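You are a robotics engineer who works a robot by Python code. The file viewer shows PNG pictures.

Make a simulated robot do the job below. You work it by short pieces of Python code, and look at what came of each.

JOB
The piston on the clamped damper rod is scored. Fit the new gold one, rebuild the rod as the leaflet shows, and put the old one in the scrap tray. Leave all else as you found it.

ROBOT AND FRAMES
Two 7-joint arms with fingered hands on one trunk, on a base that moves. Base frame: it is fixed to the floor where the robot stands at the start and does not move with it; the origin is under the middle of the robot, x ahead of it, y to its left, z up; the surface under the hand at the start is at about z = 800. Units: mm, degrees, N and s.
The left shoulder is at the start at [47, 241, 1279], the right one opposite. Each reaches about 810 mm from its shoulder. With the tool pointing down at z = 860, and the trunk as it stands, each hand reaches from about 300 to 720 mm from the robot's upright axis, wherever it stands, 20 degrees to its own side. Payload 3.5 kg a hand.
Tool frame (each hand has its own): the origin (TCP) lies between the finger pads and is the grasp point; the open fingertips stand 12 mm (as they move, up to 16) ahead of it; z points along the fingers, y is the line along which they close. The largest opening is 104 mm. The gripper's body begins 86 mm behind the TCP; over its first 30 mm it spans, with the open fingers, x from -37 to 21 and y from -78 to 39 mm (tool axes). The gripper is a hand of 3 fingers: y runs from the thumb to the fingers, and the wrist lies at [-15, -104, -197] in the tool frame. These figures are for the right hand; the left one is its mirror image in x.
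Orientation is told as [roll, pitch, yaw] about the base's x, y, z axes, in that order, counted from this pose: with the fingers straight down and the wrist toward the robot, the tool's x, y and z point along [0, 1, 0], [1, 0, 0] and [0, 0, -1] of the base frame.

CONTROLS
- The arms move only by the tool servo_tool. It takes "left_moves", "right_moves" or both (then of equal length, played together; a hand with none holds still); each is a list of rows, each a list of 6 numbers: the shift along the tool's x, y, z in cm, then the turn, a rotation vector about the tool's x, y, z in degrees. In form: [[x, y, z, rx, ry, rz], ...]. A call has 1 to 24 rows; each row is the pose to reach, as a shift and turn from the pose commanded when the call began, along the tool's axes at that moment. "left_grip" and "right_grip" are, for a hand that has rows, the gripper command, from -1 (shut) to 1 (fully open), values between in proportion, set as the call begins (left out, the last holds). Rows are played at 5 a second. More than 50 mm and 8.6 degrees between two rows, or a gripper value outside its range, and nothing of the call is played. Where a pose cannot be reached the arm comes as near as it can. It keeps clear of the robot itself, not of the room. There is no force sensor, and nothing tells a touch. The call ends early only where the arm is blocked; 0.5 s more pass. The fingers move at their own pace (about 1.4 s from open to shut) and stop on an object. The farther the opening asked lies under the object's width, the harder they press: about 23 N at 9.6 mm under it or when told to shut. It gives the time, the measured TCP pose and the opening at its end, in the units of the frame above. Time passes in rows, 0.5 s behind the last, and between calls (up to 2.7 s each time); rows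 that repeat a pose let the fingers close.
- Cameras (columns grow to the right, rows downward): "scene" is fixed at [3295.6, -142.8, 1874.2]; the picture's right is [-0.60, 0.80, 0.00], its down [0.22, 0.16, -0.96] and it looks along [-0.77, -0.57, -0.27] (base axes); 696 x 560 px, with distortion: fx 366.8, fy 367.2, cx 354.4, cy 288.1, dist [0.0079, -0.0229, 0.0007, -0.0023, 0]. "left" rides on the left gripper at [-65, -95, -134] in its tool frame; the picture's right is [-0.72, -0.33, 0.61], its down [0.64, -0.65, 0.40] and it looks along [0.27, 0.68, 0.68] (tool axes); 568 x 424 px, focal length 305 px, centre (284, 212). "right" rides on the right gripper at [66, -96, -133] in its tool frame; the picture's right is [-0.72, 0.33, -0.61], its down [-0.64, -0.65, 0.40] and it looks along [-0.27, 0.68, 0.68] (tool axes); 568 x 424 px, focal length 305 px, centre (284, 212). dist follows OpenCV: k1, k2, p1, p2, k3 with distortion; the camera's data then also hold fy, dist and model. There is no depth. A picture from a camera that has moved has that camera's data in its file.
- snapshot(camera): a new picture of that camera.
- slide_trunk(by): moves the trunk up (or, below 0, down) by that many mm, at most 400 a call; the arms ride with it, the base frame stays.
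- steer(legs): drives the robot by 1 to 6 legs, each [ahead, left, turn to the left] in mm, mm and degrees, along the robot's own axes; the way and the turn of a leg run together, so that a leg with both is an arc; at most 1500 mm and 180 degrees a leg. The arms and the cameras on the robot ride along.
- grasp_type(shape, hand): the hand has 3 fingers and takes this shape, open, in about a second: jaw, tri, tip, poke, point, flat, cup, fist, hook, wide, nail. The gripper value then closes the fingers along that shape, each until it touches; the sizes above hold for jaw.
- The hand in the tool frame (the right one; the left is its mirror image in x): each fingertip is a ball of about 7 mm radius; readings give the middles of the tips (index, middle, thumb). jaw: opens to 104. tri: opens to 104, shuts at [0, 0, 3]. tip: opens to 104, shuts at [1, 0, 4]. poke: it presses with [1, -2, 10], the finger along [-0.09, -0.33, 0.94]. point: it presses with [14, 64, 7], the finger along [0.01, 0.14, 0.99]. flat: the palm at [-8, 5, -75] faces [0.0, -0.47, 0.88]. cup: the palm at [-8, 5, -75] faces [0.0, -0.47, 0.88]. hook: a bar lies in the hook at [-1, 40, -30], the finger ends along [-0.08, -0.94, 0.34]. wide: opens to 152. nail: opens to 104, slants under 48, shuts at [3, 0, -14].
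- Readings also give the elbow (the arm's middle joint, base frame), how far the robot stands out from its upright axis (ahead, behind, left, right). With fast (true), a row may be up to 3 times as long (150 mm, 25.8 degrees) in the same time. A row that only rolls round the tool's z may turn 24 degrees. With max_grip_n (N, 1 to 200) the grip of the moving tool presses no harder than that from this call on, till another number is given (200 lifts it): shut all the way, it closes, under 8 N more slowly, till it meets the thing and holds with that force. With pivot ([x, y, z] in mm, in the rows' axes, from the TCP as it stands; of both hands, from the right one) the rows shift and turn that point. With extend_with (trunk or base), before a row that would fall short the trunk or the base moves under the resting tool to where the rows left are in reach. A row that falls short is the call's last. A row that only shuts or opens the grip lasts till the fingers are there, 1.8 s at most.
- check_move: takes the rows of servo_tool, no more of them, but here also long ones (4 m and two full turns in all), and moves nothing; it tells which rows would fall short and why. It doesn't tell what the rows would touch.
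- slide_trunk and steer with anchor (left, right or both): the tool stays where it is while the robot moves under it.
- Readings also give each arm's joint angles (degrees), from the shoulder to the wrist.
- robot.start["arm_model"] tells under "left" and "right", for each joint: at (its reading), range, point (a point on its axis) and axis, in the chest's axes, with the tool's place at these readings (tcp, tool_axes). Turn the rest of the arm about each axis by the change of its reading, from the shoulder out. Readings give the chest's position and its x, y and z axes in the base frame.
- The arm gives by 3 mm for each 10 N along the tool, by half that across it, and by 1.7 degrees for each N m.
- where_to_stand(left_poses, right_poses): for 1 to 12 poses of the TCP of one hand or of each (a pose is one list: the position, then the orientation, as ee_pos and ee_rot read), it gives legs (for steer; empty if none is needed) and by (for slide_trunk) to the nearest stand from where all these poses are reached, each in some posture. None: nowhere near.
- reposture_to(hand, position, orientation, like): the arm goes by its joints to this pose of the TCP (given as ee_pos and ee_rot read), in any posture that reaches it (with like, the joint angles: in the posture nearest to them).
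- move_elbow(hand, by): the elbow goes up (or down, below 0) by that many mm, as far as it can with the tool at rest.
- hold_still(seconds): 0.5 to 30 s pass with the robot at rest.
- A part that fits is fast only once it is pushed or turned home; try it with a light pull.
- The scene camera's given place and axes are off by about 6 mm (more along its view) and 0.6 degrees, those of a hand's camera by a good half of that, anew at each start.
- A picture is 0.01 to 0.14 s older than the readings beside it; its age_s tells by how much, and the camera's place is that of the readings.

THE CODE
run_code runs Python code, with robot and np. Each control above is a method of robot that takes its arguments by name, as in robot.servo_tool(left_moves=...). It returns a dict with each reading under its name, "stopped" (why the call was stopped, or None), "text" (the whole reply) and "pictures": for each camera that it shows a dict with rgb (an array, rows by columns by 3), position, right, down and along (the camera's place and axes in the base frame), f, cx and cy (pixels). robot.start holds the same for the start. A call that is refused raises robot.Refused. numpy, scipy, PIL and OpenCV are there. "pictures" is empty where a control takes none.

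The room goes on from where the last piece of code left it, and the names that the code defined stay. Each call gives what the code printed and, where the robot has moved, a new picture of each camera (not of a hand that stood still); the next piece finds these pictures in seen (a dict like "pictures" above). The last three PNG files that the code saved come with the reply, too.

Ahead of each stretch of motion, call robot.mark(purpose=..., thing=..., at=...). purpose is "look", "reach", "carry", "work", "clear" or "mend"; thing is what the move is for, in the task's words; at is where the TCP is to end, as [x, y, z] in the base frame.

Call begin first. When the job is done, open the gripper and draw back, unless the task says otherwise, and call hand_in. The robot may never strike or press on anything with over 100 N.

Request:
begin()

```text
The code runs in /workdir/runs/start0.
clock: 0.0
left_ee_pos: [521.1, 51.8, 1211.3]
left_ee_rot: [0.0, 0.0, 0.0]
left_gripper_width: 103.5
left_shape: jaw
left_fingertips: [[-6.7, 58.2, 3.4], [11.0, 59.7, 3.7], [0.1, -59.5, 2.6]]
left_joint angles: [81.6, 10.0, -47.7, 96.9, 38.8, -115.2, 55.3]
left_elbow: [345.6, 275.8, 1229.6]
right_ee_pos: [412.3, -389.4, 1164.1]
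right_ee_rot: [0.0, 0.0, 0.0]
right_gripper_width: 103.6
right_shape: jaw
right_fingertips: [[6.3, 57.6, 2.5], [-10.3, 58.9, 3.7], [-1.0, -59.2, 2.2]]
right_joint angles: [24.5, 82.0, 2.1, 125.2, 75.1, -82.5, 34.8]
right_elbow: [87.3, -537.1, 1251.3]
trunk travel left (down, up): [-375.0, 379.0]
robot x, y, heading: [0.8, 0.4, -0.0]
stands out: [597.0, 240.0, 339.0, 609.0]
chest position: [26.9, -1.0, 1280.8]
chest axes: [[0.9972, 0.0, -0.0753], [0.0, 1.0, 0.0], [0.0753, 0.0, 0.9972]]
at 0 s; pictures: scene, right, left
```

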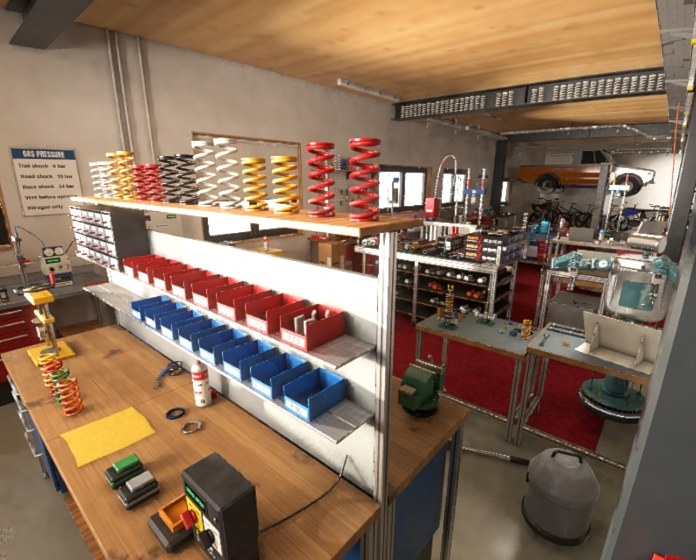

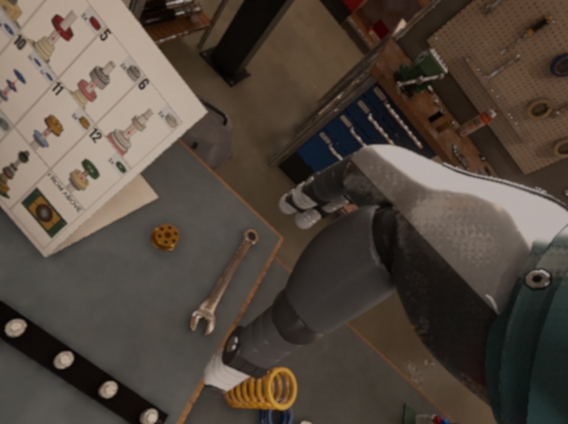

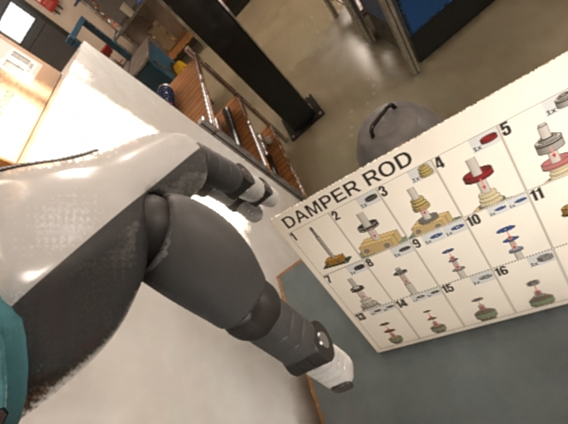

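```python
import os, json
from PIL import Image
print(os.getcwd())
print(robot.start.keys())
for k,v in robot.start.items():
    if k not in ('pictures','text'): print(k, v)
for c,p in robot.start['pictures'].items():
    print(c, {k:v for k,v in p.items() if k!='rgb'})
def save(img,name,s=2,box=None):
    im=Image.fromarray(img)
    if box: im=im.crop(box)
    im=im.resize((int(im.width*s),int(im.height*s)),Image.LANCZOS); im.save(name)
P=robot.start['pictures']
save(P['scene']['rgb'],'s.png',4,(400,220,696,460))
save(P['right']['rgb'],'r.png',2.5)
save(P['left']['rgb'],'l.png',4,(260,40,568,380))
```

```text
/workdir/runs/start0
dict_keys(['stopped', 'text', 'clock', 'left_ee_pos', 'left_ee_rot', 'left_gripper_width', 'left_shape', 'left_fingertips', 'left_joint angles', 'left_elbow', 'right_ee_pos', 'right_ee_rot', 'right_gripper_width', 'right_shape', 'right_fingertips', 'right_joint angles', 'right_elbow', 'trunk travel left (down, up)', 'robot x, y, heading', 'stands out', 'chest position', 'chest axes', 'pictures', 'arm_model'])
stopped None
clock 0.0
left_ee_pos [521.1, 51.8, 1211.3]
left_ee_rot [0.0, 0.0, 0.0]
left_gripper_width 103.5
left_shape jaw
left_fingertips [[-6.7, 58.2, 3.4], [11.0, 59.7, 3.7], [0.1, -59.5, 2.6]]
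left_joint angles [81.6, 10.0, -47.7, 96.9, 38.8, -115.2, 55.3]
left_elbow [345.6, 275.8, 1229.6]
right_ee_pos [412.3, -389.4, 1164.1]
right_ee_rot [0.0, 0.0, 0.0]
right_gripper_width 103.6
right_shape jaw
right_fingertips [[6.3, 57.6, 2.5], [-10.3, 58.9, 3.7], [-1.0, -59.2, 2.2]]
right_joint angles [24.5, 82.0, 2.1, 125.2, 75.1, -82.5, 34.8]
right_elbow [87.3, -537.1, 1251.3]
trunk travel left (down, up) [-375.0, 379.0]
robot x, y, heading [0.8, 0.4, -0.0]
stands out [597.0, 240.0, 339.0, 609.0]
chest position [26.9, -1.0, 1280.8]
chest axes [[0.9972, 0.0, -0.0753], [0.0, 1.0, 0.0], [0.0753, 0.0, 0.9972]]
arm_model {'left': {'at': [81.6, 10.03, -47.71, 96.9, 38.81, -115.17, 55.28], 'range': [[-66.0, 170.0], [-23.0, 147.0], [-147.0, 147.0], [2.0, 144.0], [-164.0, 164.0], [-115.0, 115.0], [-172.0, 172.0]], 'point': [[20.0, 173.5, 0.0], [20.0, 240.5, 0.0], [108.1, 256.3, -13.0], [320.3, 272.1, -24.8], [358.4, 208.3, 32.1], [378.7, 67.4, 156.9], [415.0, 67.5, 115.6]], 'axis': [[0.0, -1.0, 0.0], [0.1461, 0.0, 0.9893], [-0.9741, -0.1742, 0.1439], [0.0079, -0.6626, -0.7489], [-0.1071, 0.7441, -0.6595], [-0.617, -0.5698, -0.5428], [-0.6601, -0.0008, 0.7512]], 'slides': [False, False, False, False, False, False, False], 'tcp': [497.6, 52.5, -31.9], 'tool_axes': [[-0.0007, 1.0, 0.0004], [0.9972, 0.0007, 0.0751], [0.0751, 0.0004, -0.9972]]}, 'right': {'at': [24.49, 81.98, 2.11, 125.18, 75.05, -82.48, 34.79], 'range': [[-66.0, 170.0], [-23.0, 147.0], [-147.0, 147.0], [2.0, 144.0], [-164.0, 164.0], [-115.0, 115.0], [-172.0, 172.0]], 'point': [[20.0, -173.5, 0.0], [20.0, -240.5, 0.0], [25.2, -330.1, -11.5], [63.1, -539.3, -25.4], [141.4, -512.2, 18.1], [273.5, -405.0, 101.2], [309.8, -405.0, 59.9]], 'axis': [[0.0, -1.0, 0.0], [-0.91, 0.0, -0.4146], [0.0578, -0.9902, -0.1269], [-0.4438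, -0.1394, 0.8852], [0.6976, 0.5663, 0.4389], [0.429, -0.8208, 0.3772], [0.6603, -0.0001, -0.751]], 'slides': [False, False, False, False, False, False, False], 'tcp': [392.5, -389.9, -87.6], 'tool_axes': [[-0.0006, 1.0, -0.0007], [0.9972, 0.0007, 0.0753], [0.0753, -0.0006, -0.9972]]}}
scene {'position': array([3295.6, -142.8, 1874.2]), 'right': array([-0.5967,  0.8025,  0.    ]), 'down': array([ 0.2182,  0.1622, -0.9623]), 'along': array([-0.7723, -0.5742, -0.2719]), 'f': 366.8, 'cx': 354.4, 'cy': 288.1, 'fy': 367.2, 'dist': array([ 0.0079, -0.0229,  0.0007, -0.0023,  0.    ]), 'model': 'radial', 'age_s': 0.088}
right {'position': array([ 316.6, -323.9, 1296.3]), 'right': array([ 0.3268, -0.7191,  0.6134]), 'down': array([-0.6521, -0.6413, -0.4043]), 'along': array([ 0.6841, -0.2678, -0.6785]), 'f': 305.0, 'cx': 284.0, 'cy': 212.0, 'age_s': 0.05}
left {'position': array([ 425.4,  -12.1, 1346.8]), 'right': array([-0.3263, -0.7178, -0.615 ]), 'down': array([-0.6539,  0.6413, -0.4015]), 'along': array([ 0.6826,  0.2711, -0.6787]), 'f': 305.0, 'cx': 284.0, 'cy': 212.0, 'age_s': 0.044}
at 0 s; pictures: s.png, r.png, l.png
```

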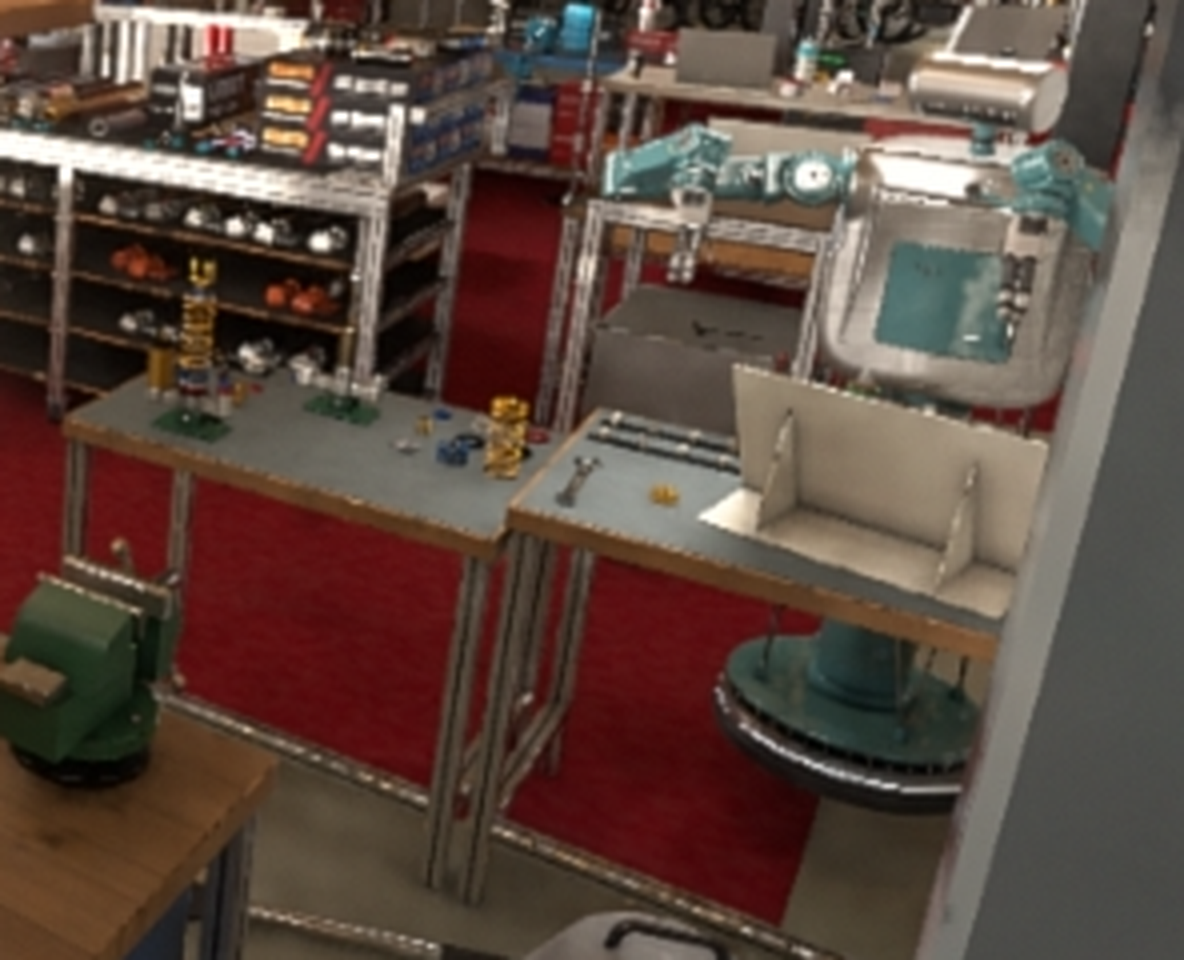

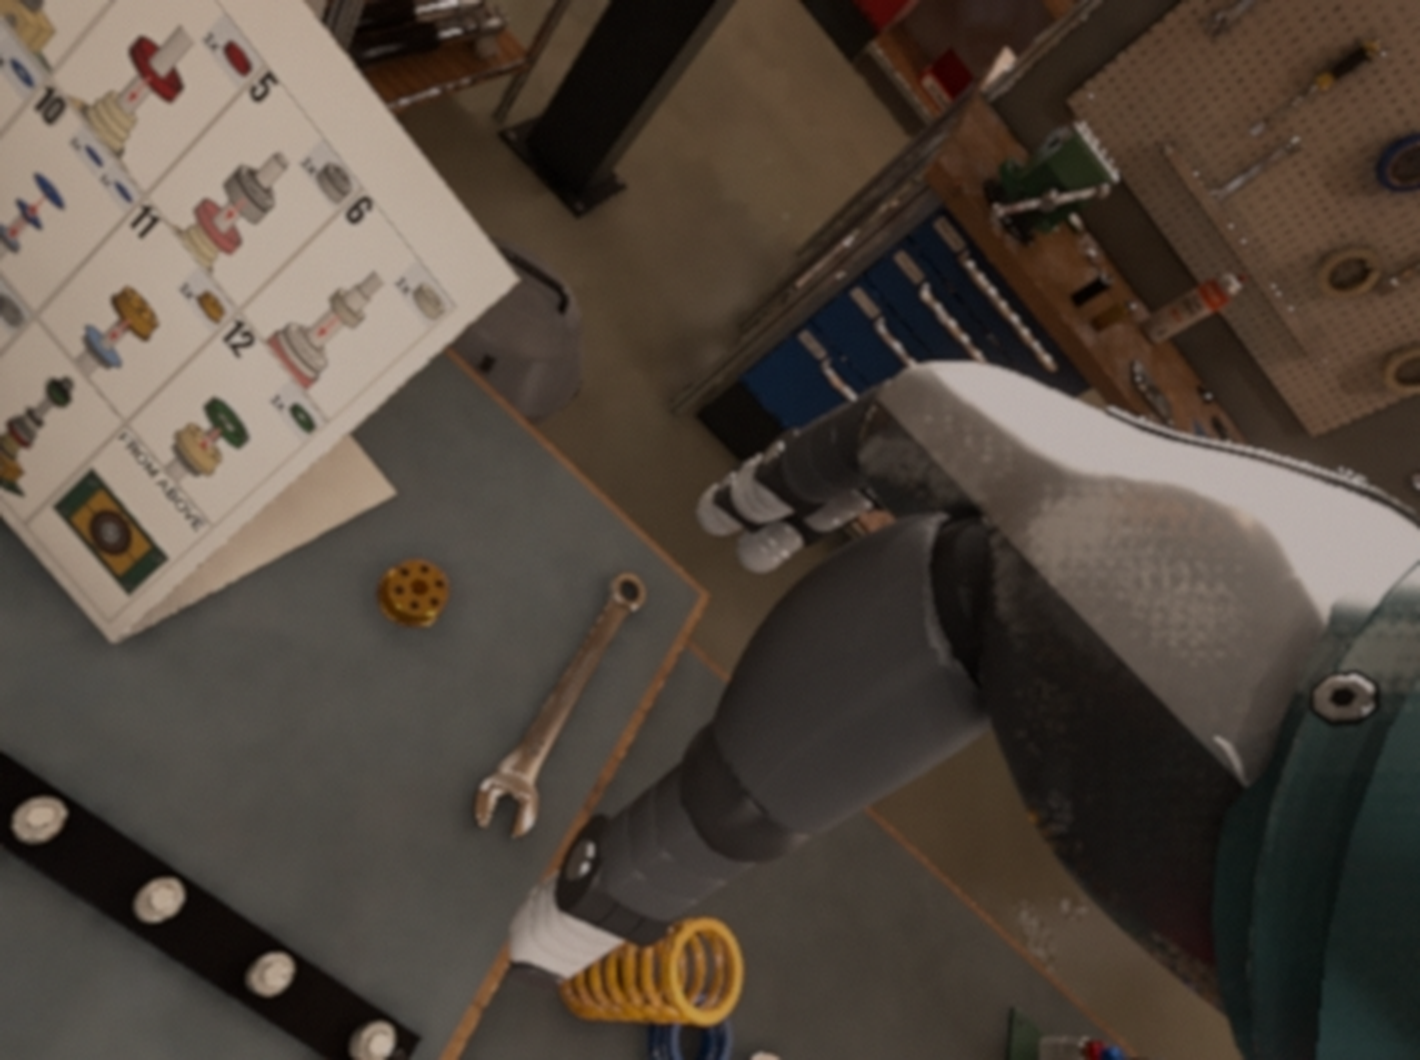

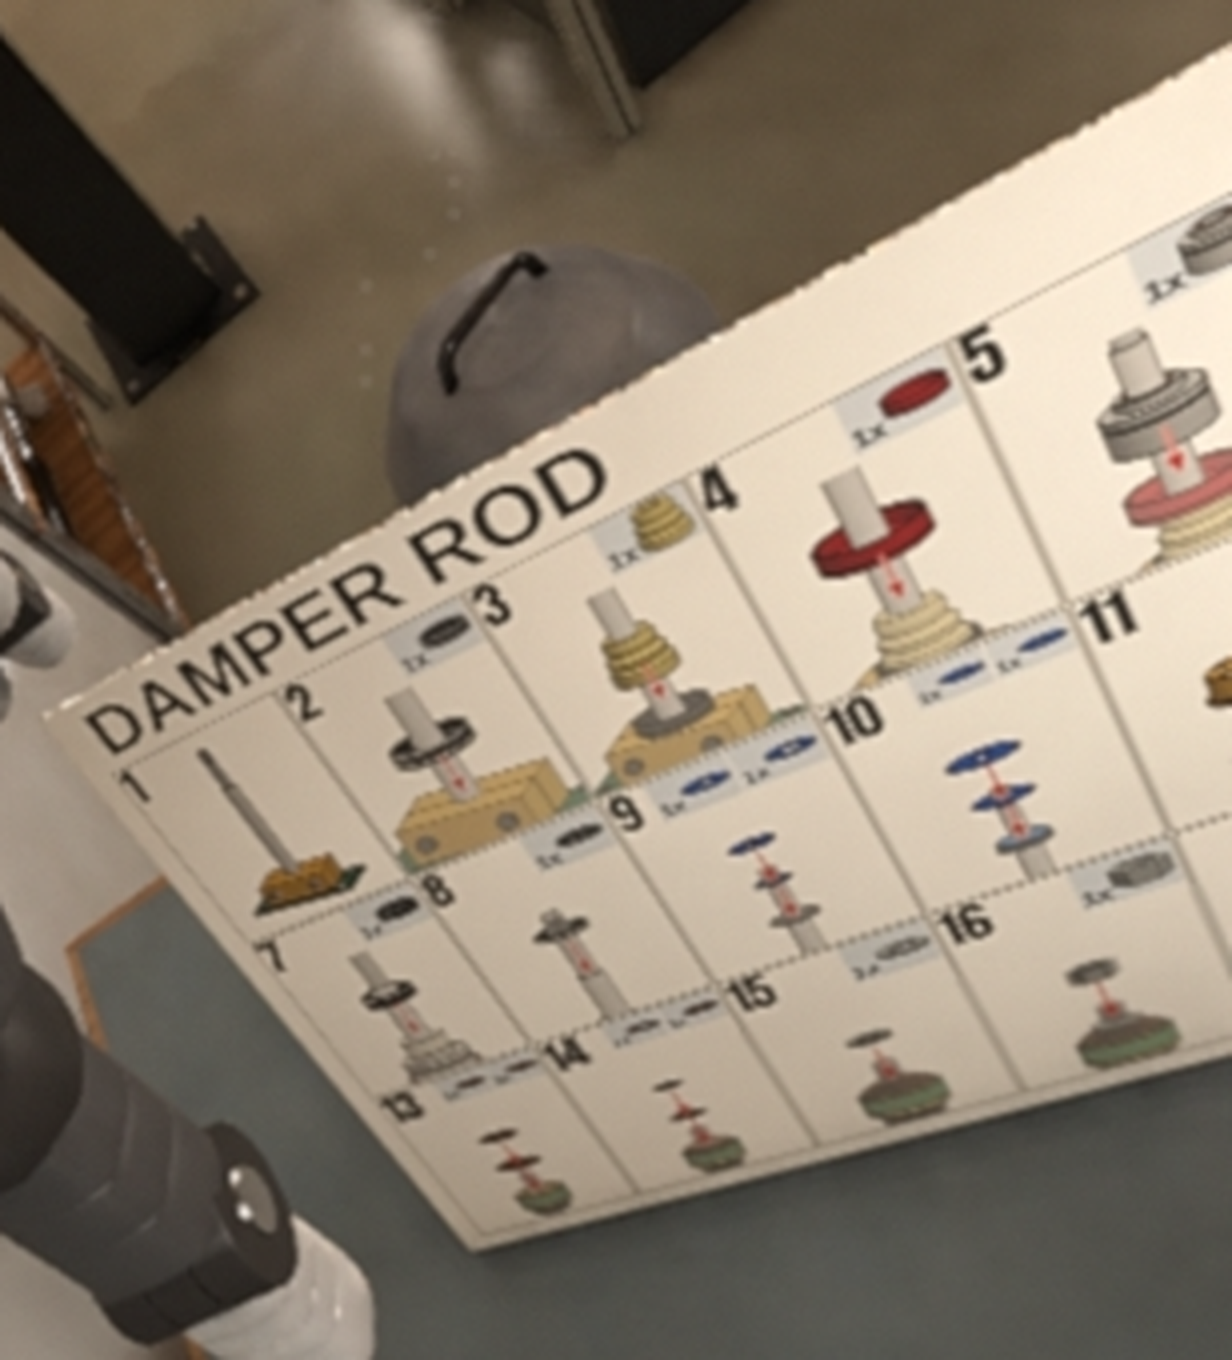

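```python
import cv2
from scipy.spatial.transform import Rotation as Rot
from PIL import ImageDraw
R0=np.array([[0,1,0],[1,0,0],[0,0,-1.]]).T
def rpy2R(r): return Rot.from_euler('xyz',r,degrees=True).as_matrix()@R0
def R2rpy(R): return Rot.from_matrix(R@R0.T).as_euler('xyz',degrees=True)
def proj(p,X):
    X=np.asarray(X,float); d=X-p['position']
    x=d@p['right']; y=d@p['down']; z=d@p['along']
    x=x/z;y=y/z
    if 'dist' in p:
        k1,k2,p1,p2,k3=p['dist']; r2=x*x+y*y; k=1+k1*r2+k2*r2**2+k3*r2**3
        x,y=x*k+2*p1*x*y+p2*(r2+2*x*x), y*k+p1*(r2+2*y*y)+2*p2*x*y
    return np.stack([p['f']*x+p['cx'],p.get('fy',p['f'])*y+p['cy']],-1), z
def ray(p,u,v):
    x=(u-p['cx'])/p['f']; y=(v-p['cy'])/p.get('fy',p['f'])
    if 'dist' in p:
        K=np.array([[p['f'],0,p['cx']],[0,p['fy'],p['cy']],[0,0,1]])
        x,y=cv2.undistortPoints(np.array([[[u,v]]],float),K,np.array(p['dist']))[0,0]
    d=x*p['right']+y*p['down']+p['along']; return d/np.linalg.norm(d)
def onz(p,u,v,z):
    d=ray(p,u,v); return p['position']+d*(z-p['position'][2])/d[2]
def tri(obs):
    A=np.zeros((3,3));b=np.zeros(3)
    for p,u,v in obs:
        d=ray(p,u,v);M=np.eye(3)-np.outer(d,d);A+=M;b+=M@p['position']
    X=np.linalg.solve(A,b)
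    return X,[np.round(proj(p,X)[0]-[u,v],1) for p,u,v in obs]
def plane_view(p,O,ex,ey,w,h,s):
    U,V=np.meshgrid(np.arange(int(w*s))/s,np.arange(int(h*s))/s)
    X=np.asarray(O,float)+U[...,None]*np.asarray(ex,float)+V[...,None]*np.asarray(ey,float)
    uv,z=proj(p,X); uv[z<=0]=-100
    return cv2.remap(p['rgb'],uv[...,0].astype('f4'),uv[...,1].astype('f4'),cv2.INTER_CUBIC)
def top(p,x0,x1,y0,y1,z,s=1,grid=50,name=None):
    im=Image.fromarray(plane_view(p,[x1,y1,z],[0,-1,0],[-1,0,0],y1-y0,x1-x0,s))
    d=ImageDraw.Draw(im)
    if grid:
        for x in np.arange(np.ceil(x0/grid)*grid,x1,grid):
            d.line([(0,(x1-x)*s),(10,(x1-x)*s)],fill='yellow'); d.text((12,(x1-x)*s-5),'%d'%x,fill='yellow')
            for y in np.arange(np.ceil(y0/grid)*grid,y1,grid):
                a,b=(y1-y)*s,(x1-x)*s; d.line([(a-2,b),(a+2,b)],fill='cyan'); d.line([(a,b-2),(a,b+2)],fill='cyan')
        for y in np.arange(np.ceil(y0/grid)*grid,y1,grid):
            d.text(((y1-y)*s-10,2),'%d'%y,fill='yellow')
    if name: im.save(name)
    return im
top(P['right'],200,900,-700,300,800,1.2,name='a.png')
top(P['left'],200,900,-300,700,800,1.2,name='b.png')
top(P['scene'],100,1000,-800,500,800,1,name='c.png')
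```

```text
at 0 s; pictures: a.png, b.png, c.png
```

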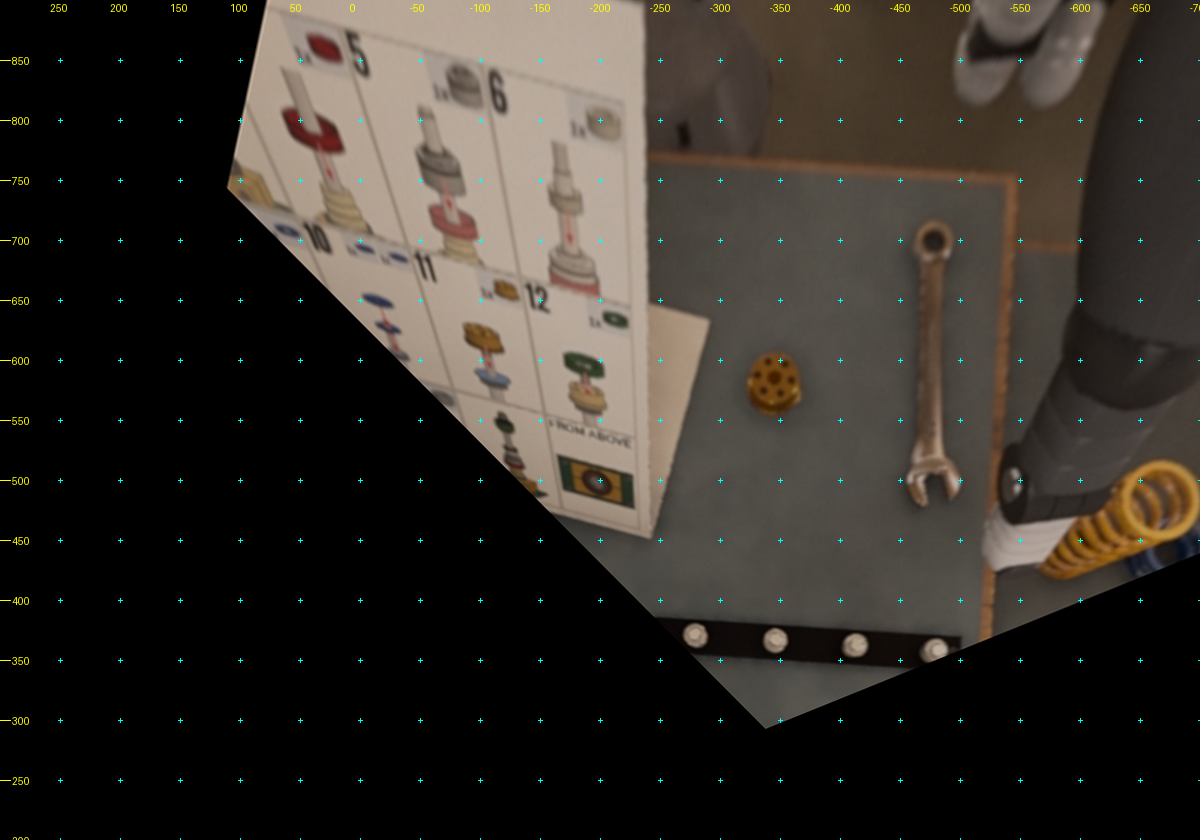

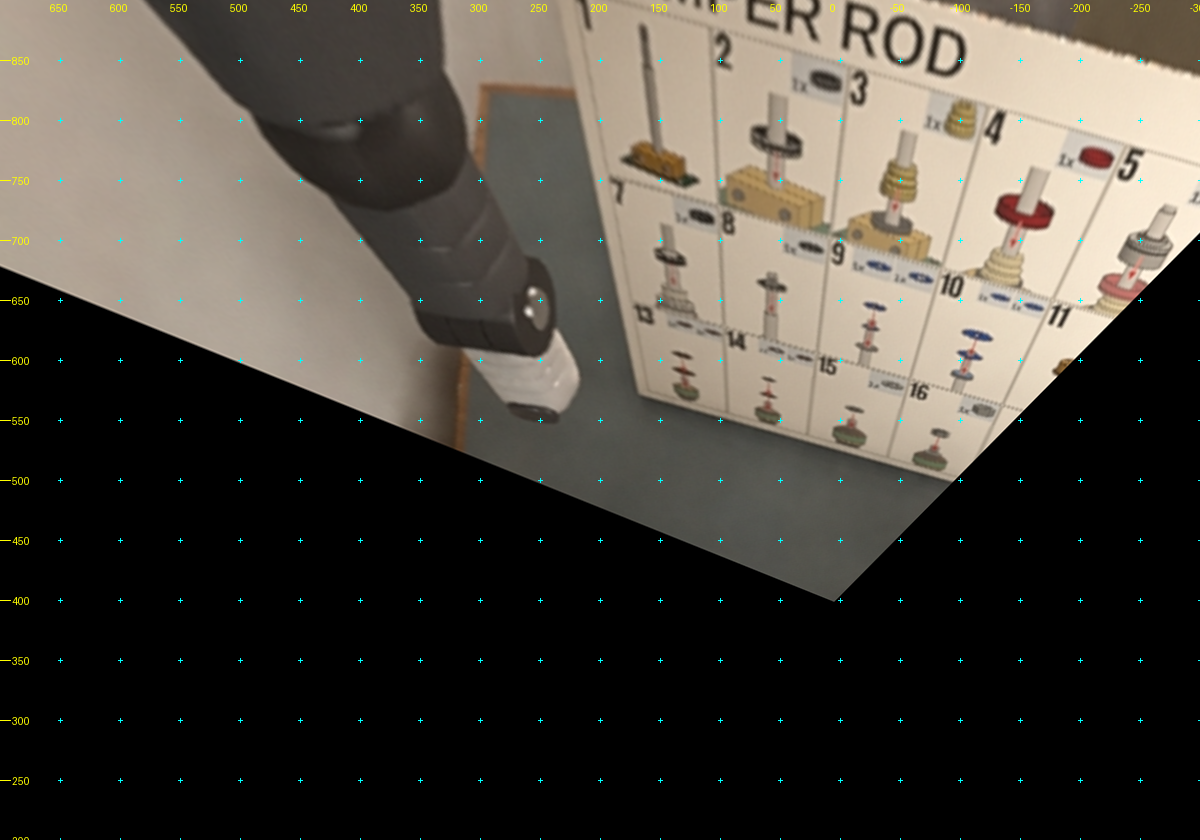

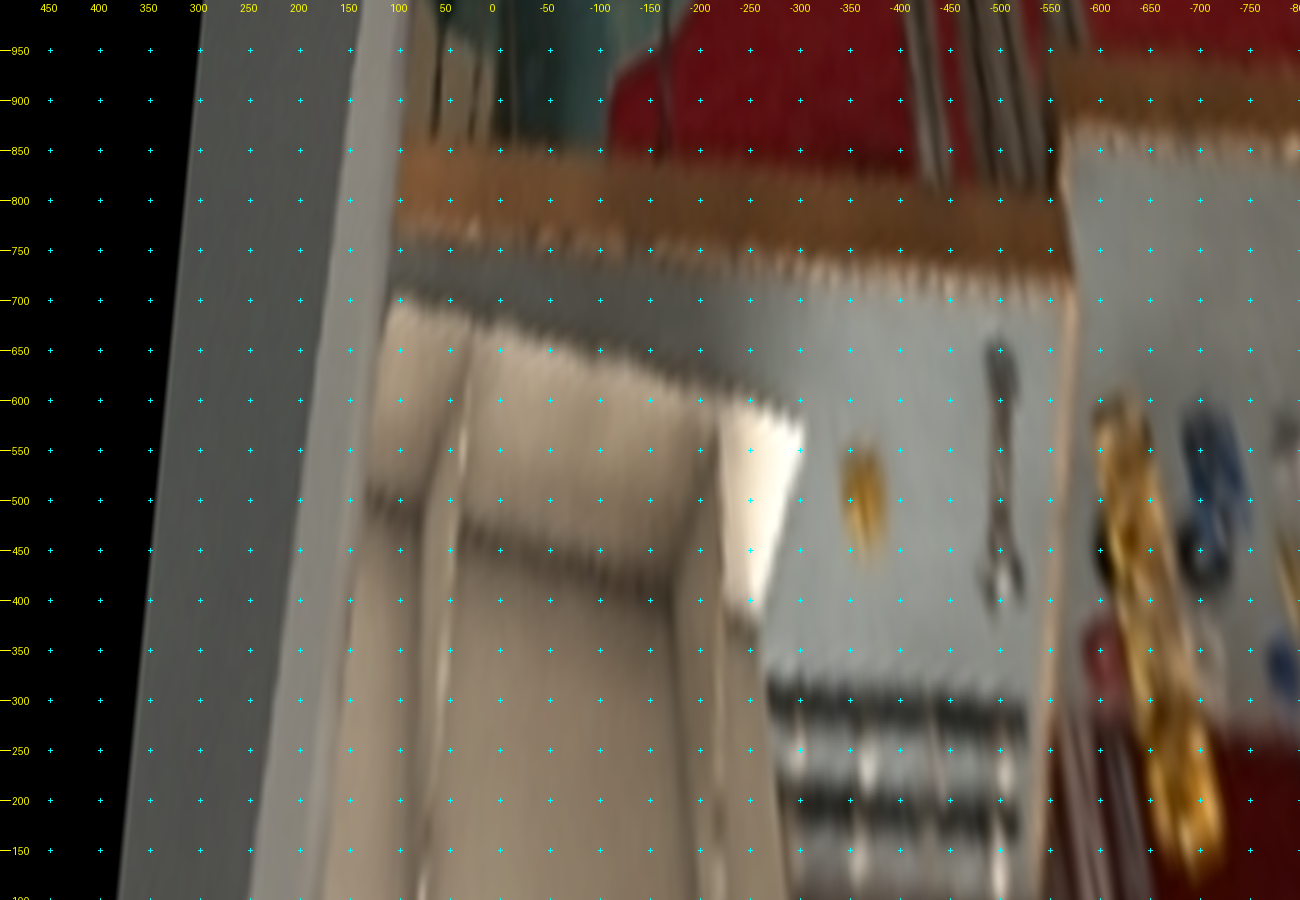

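```python
BL=onz(P['left'],260+472/4,40+1252/4,802); BR=onz(P['right'],116/2.5,642/2.5,802)
print(BL,BR,np.linalg.norm(BL-BR))
ex=(BR-BL)/np.linalg.norm(BR-BL)
def topc(p,u,v,B):
    d=ray(p,u,v); t=((B-p['position'])@ex)/(d@ex); return p['position']+t*d
TL=topc(P['left'],260+42/4,40+712/4,BL); TR=topc(P['right'],518/2.5,278/2.5,BR)
print(TL,TR,TL-BL,TR-BR)
up=((TL-BL)+(TR-BR))/2; H=np.linalg.norm(up); up/=H; W=np.linalg.norm(BL-BR)
a=plane_view(P['left'],BL+up*(H+10)-ex*10,ex,-up,W+20,H+20,3.5)
b=plane_view(P['right'],BL+up*(H+10)-ex*10,ex,-up,W+20,H+20,3.5)
Image.fromarray(a).save('a.png');Image.fromarray(np.clip(b*1.3,0,255).astype('u1')).save('b.png')
```

```text
[570.01484427 166.94728904 802.        ] [ 452.29124214 -243.31752063  802.        ] 426.8208764257163
[ 720.21980432  123.84666589 1062.66768759] [ 588.14158741 -282.29915302 1063.95720893] [150.20496005 -43.10062315 260.66768759] [135.85034526 -38.98163239 261.95720893]
at 0 s; pictures: a.png, b.png
```

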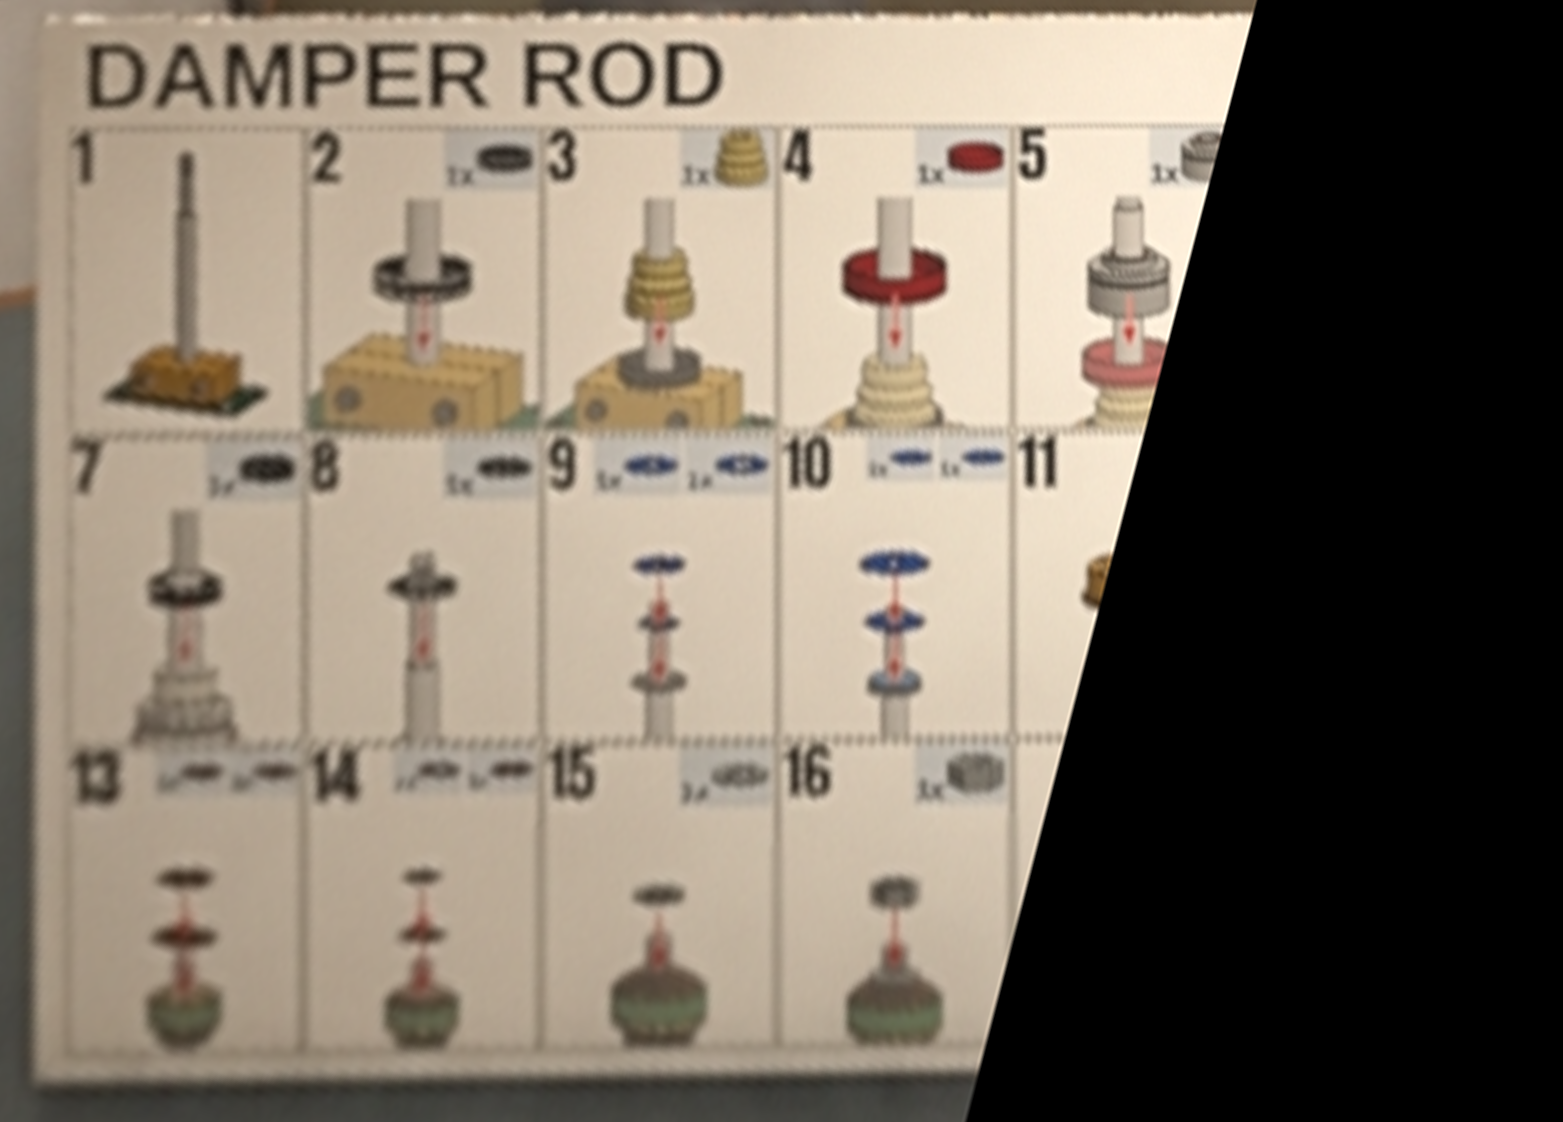

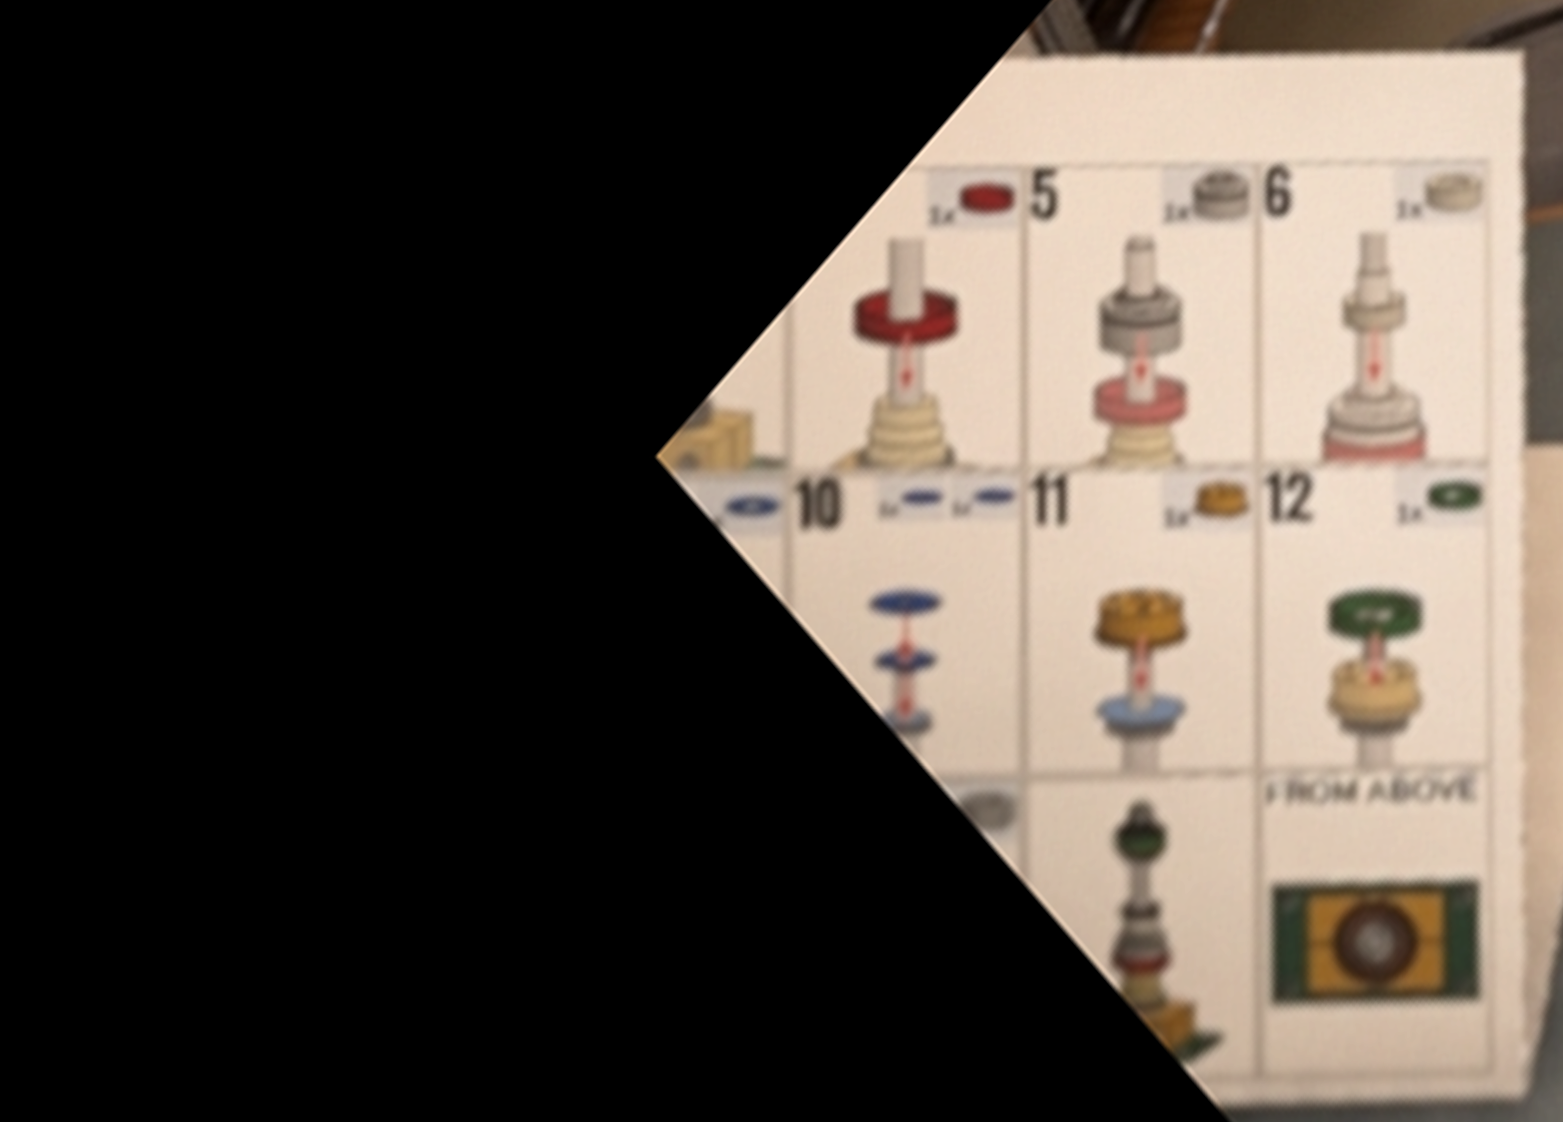

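```python
from scipy.spatial.transform import Slerp
from scipy.optimize import least_squares
S=dict(robot.start)
CMD={h:(np.array(S[h+'_ee_pos'],float),rpy2R(S[h+'_ee_rot'])) for h in ('left','right')}
LOG=[]
def upd(r,show=('right',)):
    global S
    for k,v in r.items():
        if k!='pictures': S[k]=v
    for h in show:
        print(h,'t',r.get('clock'),'stop',r.get('stopped'),'pos',r[h+'_ee_pos'],'rot',r[h+'_ee_rot'],'w',r[h+'_gripper_width'],'q',r[h+'_joint angles'])
    return r
def asR(o):
    o=np.asarray(o,float); return o if o.shape==(3,3) else rpy2R(o)
def path(start,wps,step=40,ang=8):
    # wps: list of (pos, ori[, step[, ang]]) ; straight pieces
    out=[];p0,Ra=start
    for w in wps:
        p1=np.array(w[0],float) if w[0] is not None else p0; Rb=asR(w[1]) if w[1] is not None else Ra
        st=w[2] if len(w)>2 else step; an=w[3] if len(w)>3 else ang
        rv=Rot.from_matrix(Ra.T@Rb).as_rotvec()
        n=max(1,int(np.ceil(max(np.linalg.norm(p1-p0)/st,np.degrees(np.linalg.norm(rv))/an)-1e-6)))
        for i in range(1,n+1):
            out.append((p0+(p1-p0)*i/n,Ra@Rot.from_rotvec(rv*i/n).as_matrix()))
        p0,Ra=p1,Rb
    return out
def rows(start,poses):
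    p0,Ra=start
    return [list(map(float,np.r_[Ra.T@(p-p0)/10,np.degrees(Rot.from_matrix(Ra.T@R).as_rotvec())])) for p,R in poses]
def play(h,poses,grip=None,**kw):
    r=None
    for i in range(0,len(poses),24):
        ch=poses[i:i+24]
        a={h+'_moves':rows(CMD[h],ch)}
        if grip is not None and i==0: a[h+'_grip']=float(grip)
        r=robot.servo_tool(**a,**kw); upd(r,(h,))
        CMD[h]=ch[-1]
        e=np.array(r[h+'_ee_pos'])-CMD[h][0]; ea=np.degrees(Rot.from_matrix(rpy2R(r[h+'_ee_rot'])@CMD[h][1].T).as_rotvec())
        print('   err',np.round(e,1),np.round(ea,1))
        if r['stopped']: print(r['text']); break
    return r
def go(h,wps,grip=None,step=40,ang=8,**kw): return play(h,path(CMD[h],wps,step,ang),grip,**kw)
def chk(h,wps,start=None):
    ps=[(np.array(w[0],float),asR(w[1])) for w in wps]
    r=robot.check_move(**{h+'_moves':rows(CMD[h],ps)}); print(r['text']); return r
AM=robot.start['arm_model']
def fk(h,q,full=False):
    m=AM[h]; T=np.eye(4); pts=[]
    for i in range(7):
        a=np.array(m['axis'][i]);p=np.array(m['point'][i]); pts.append(T[:3,:3]@p+T[:3,3])
        R=Rot.from_rotvec(a/np.linalg.norm(a)*np.radians(q[i]-m['at'][i])).as_matrix()
        Ti=np.eye(4);Ti[:3,:3]=R;Ti[:3,3]=p-R@p;T=T@Ti
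    C=np.array(S['chest axes']).T; c=np.array(S['chest position'])
    pos=C@(T[:3,:3]@np.array(m['tcp'])+T[:3,3])+c; R=C@T[:3,:3]@np.array(m['tool_axes']).T
    if full: return pos,R,[C@p+c for p in pts]
    return pos,R
print(fk('right',S['right_joint angles']))
chk('right',[([400,-300,1150],[0,0,40]),([390,-230,1130],[0,0,85])])
save(P['scene']['rgb'],'s.png',10,(590,290,670,350))
```

```text
(array([ 411.49157602, -390.7595621 , 1163.8642161 ]), array([[-9.50280319e-04,  1.00007741e+00, -7.30418943e-04],
       [ 9.99999829e-01,  9.98857009e-04, -4.85856670e-04],
       [-5.38022648e-04, -7.30484014e-04, -1.00007773e+00]]))
every row is in reach
right fingertips at the last pose, as now bent (base frame): [[389.0, -172.0, 1127.0], [406.0, -173.0, 1126.0], [384.0, -289.0, 1128.0]]
at 0 s; pictures: scene, s.png
```

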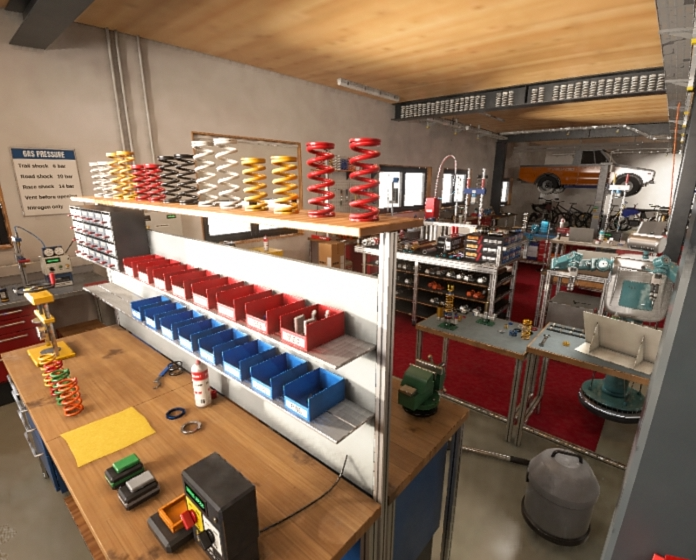

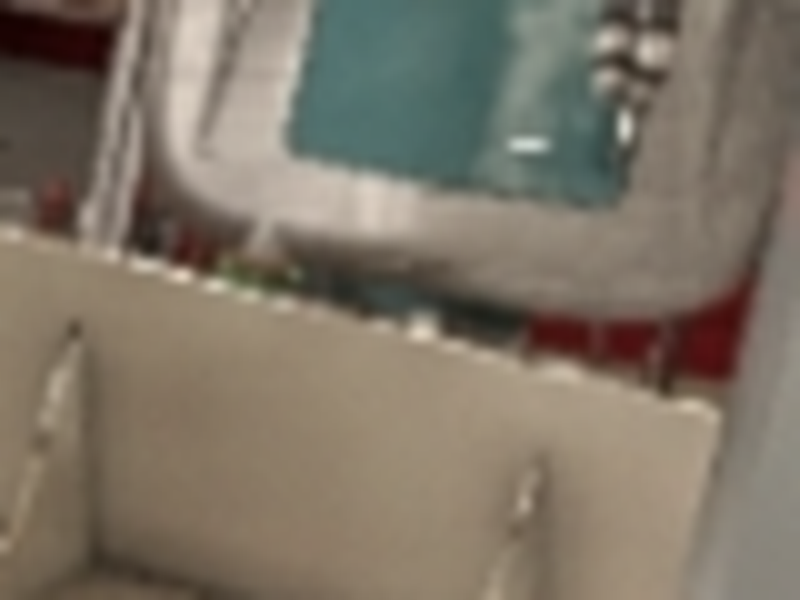

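```python
p=P['scene']
for uv in [(615.7,316.7),(615.7,311.5)]:
    d=ray(p,*uv)
    print([np.round(p['position']+d*(x-p['position'][0])/d[0]) for x in (250,300,350,400,450)])
print(proj(p,[[578,-345,810],[750,-545,800]])[0], 400+665/4,220+493/4, 400+508/4,220+508/4)
def campose(h,pos,ori):
    R=asR(ori); 
    if h=='right': o,r,dn,al=[66,-96,-133],[-.72,.33,-.61],[-.64,-.65,.40],[-.27,.68,.68]
    else: o,r,dn,al=[-65,-95,-134],[-.72,-.33,.61],[.64,-.65,.40],[.27,.68,.68]
    return dict(position=np.array(pos)+R@o,right=R@r,down=R@dn,along=R@al,f=305.,cx=284.,cy=212.)
for pos,ori in [([390,-230,1130],[0,0,85]),([350,-260,1130],[0,0,80]),([330,-260,1110],[0,0,70]),([330,-260,1110],[0,0,90])]:
    c=campose('right',pos,ori); print(pos,ori,np.round(proj(c,[[350,-110,1030],[350,-110,800],[330,100,800],[330,250,800],[280,-300,800]])[0]).tolist())
```

```text
[array([ 250., -106.,  981.]), array([ 300., -107.,  996.]), array([ 350., -108., 1011.]), array([ 400., -108., 1025.]), array([ 450., -109., 1040.])]
[array([ 250., -112., 1019.]), array([ 300., -113., 1033.]), array([ 350., -113., 1047.]), array([ 400., -114., 1061.]), array([ 450., -114., 1075.])]
[[567.2792535  346.44363908]
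 [530.205669   349.00932796]] 566.25 343.25 527.0 347.0
[390, -230, 1130] [0, 0, 85] [[224.0, 178.0], [152.0, 250.0], [202.0, 160.0], [231.0, 121.0], [-9.0, 357.0]]
[350, -260, 1130] [0, 0, 80] [[254.0, 176.0], [176.0, 244.0], [211.0, 155.0], [234.0, 114.0], [51.0, 352.0]]
[330, -260, 1110] [0, 0, 70] [[260.0, 163.0], [178.0, 238.0], [196.0, 138.0], [211.0, 90.0], [74.0, 366.0]]
[330, -260, 1110] [0, 0, 90] [[296.0, 194.0], [205.0, 257.0], [249.0, 175.0], [275.0, 139.0], [71.0, 346.0]]
at 0 s; pictures: none, as the robot has not moved
```

```python
robot.mark(purpose="reach",thing="nut on the damper rod",at=[340,-260,1130])
r=go('right',[([340,-260,1130],[0,0,80])])
PIC={}
PIC['r1']=r['pictures']['right']
save(PIC['r1']['rgb'],'r.png',2.5)
```

```text
right t 2.5 stop None pos [340.6, -262.4, 1128.2] rot [-0.1, -0.2, 80.4] w 103.6 q [37.3, 64.2, -10.9, 124.7, 106.2, -90.7, -30.9]
   err [ 0.6 -2.4 -1.8] [ 0.2 -0.1  0.4]
Traceback (most recent call last):
  File "code6", line 5, in <module>
    PIC['r1']=r['pictures']['right']
              ~~~~~~~~~~~~~^^^^^^^^^
KeyError: 'right'
at 2 s; pictures: scene, right
```

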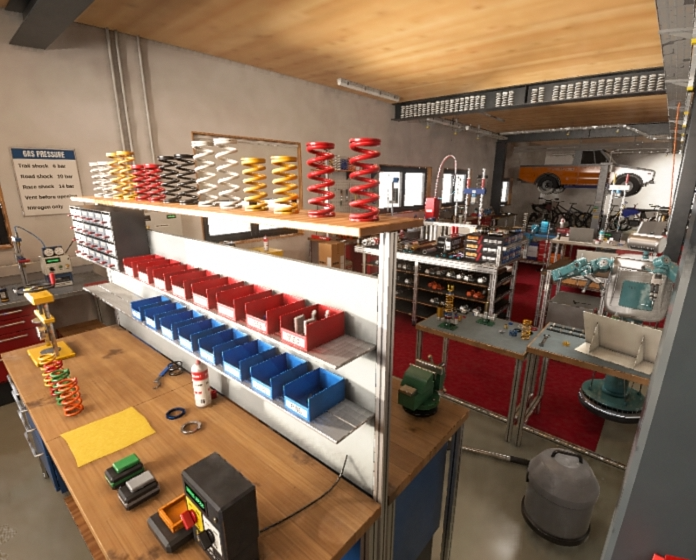

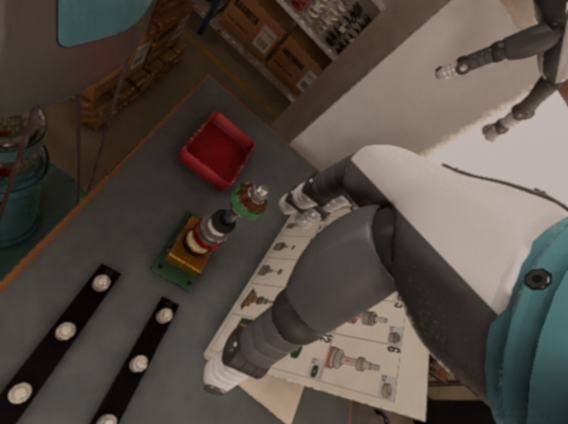

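```python
def snap(c,key=None):
    r=robot.snapshot(camera=c); p=r['pictures'][c]
    for k,v in r.items():
        if k!='pictures': S[k]=v
    p=dict(p); 
    if c!='scene': p['tcp']=np.array(S[c+'_ee_pos']); p['R']=rpy2R(S[c+'_ee_rot']); p['tips']=S[c+'_fingertips']
    if key: PIC[key]=p
    return p
p=snap('right','r1'); print(p['tcp'],S['right_ee_rot'],S['chest position'],S['left_ee_pos'])
def zoom(p,box,s,name,gain=1.0,grid=10):
    a=np.clip(p['rgb'].astype(float)*gain,0,255).astype('u1')
    im=Image.fromarray(a).crop(box); im=im.resize((int(im.width*s),int(im.height*s)),Image.BICUBIC)
    d=ImageDraw.Draw(im)
    if grid:
        for u in range(int(np.ceil(box[0]/grid)*grid),box[2],grid):
            x=(u+.5-box[0])*s; d.line([(x,0),(x,6)],fill='yellow'); d.text((x-8,8),str(u),fill='yellow')
        for v in range(int(np.ceil(box[1]/grid)*grid),box[3],grid):
            y=(v+.5-box[1])*s; d.line([(0,y),(6,y)],fill='yellow'); d.text((8,y-5),str(v),fill='yellow')
    if name: im.save(name)
    return im
zoom(p,(140,160,300,310),8,'r.png',1.5)
top(p,100,700,-600,400,800,1.3,name='a.png')
```

```text
[ 340.6 -262.4 1128.2] [-0.1, -0.2, 80.4] [26.9, -1.1, 1280.8] [521.1, 51.7, 1211.4]
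at 2 s; pictures: r.png, a.png
```

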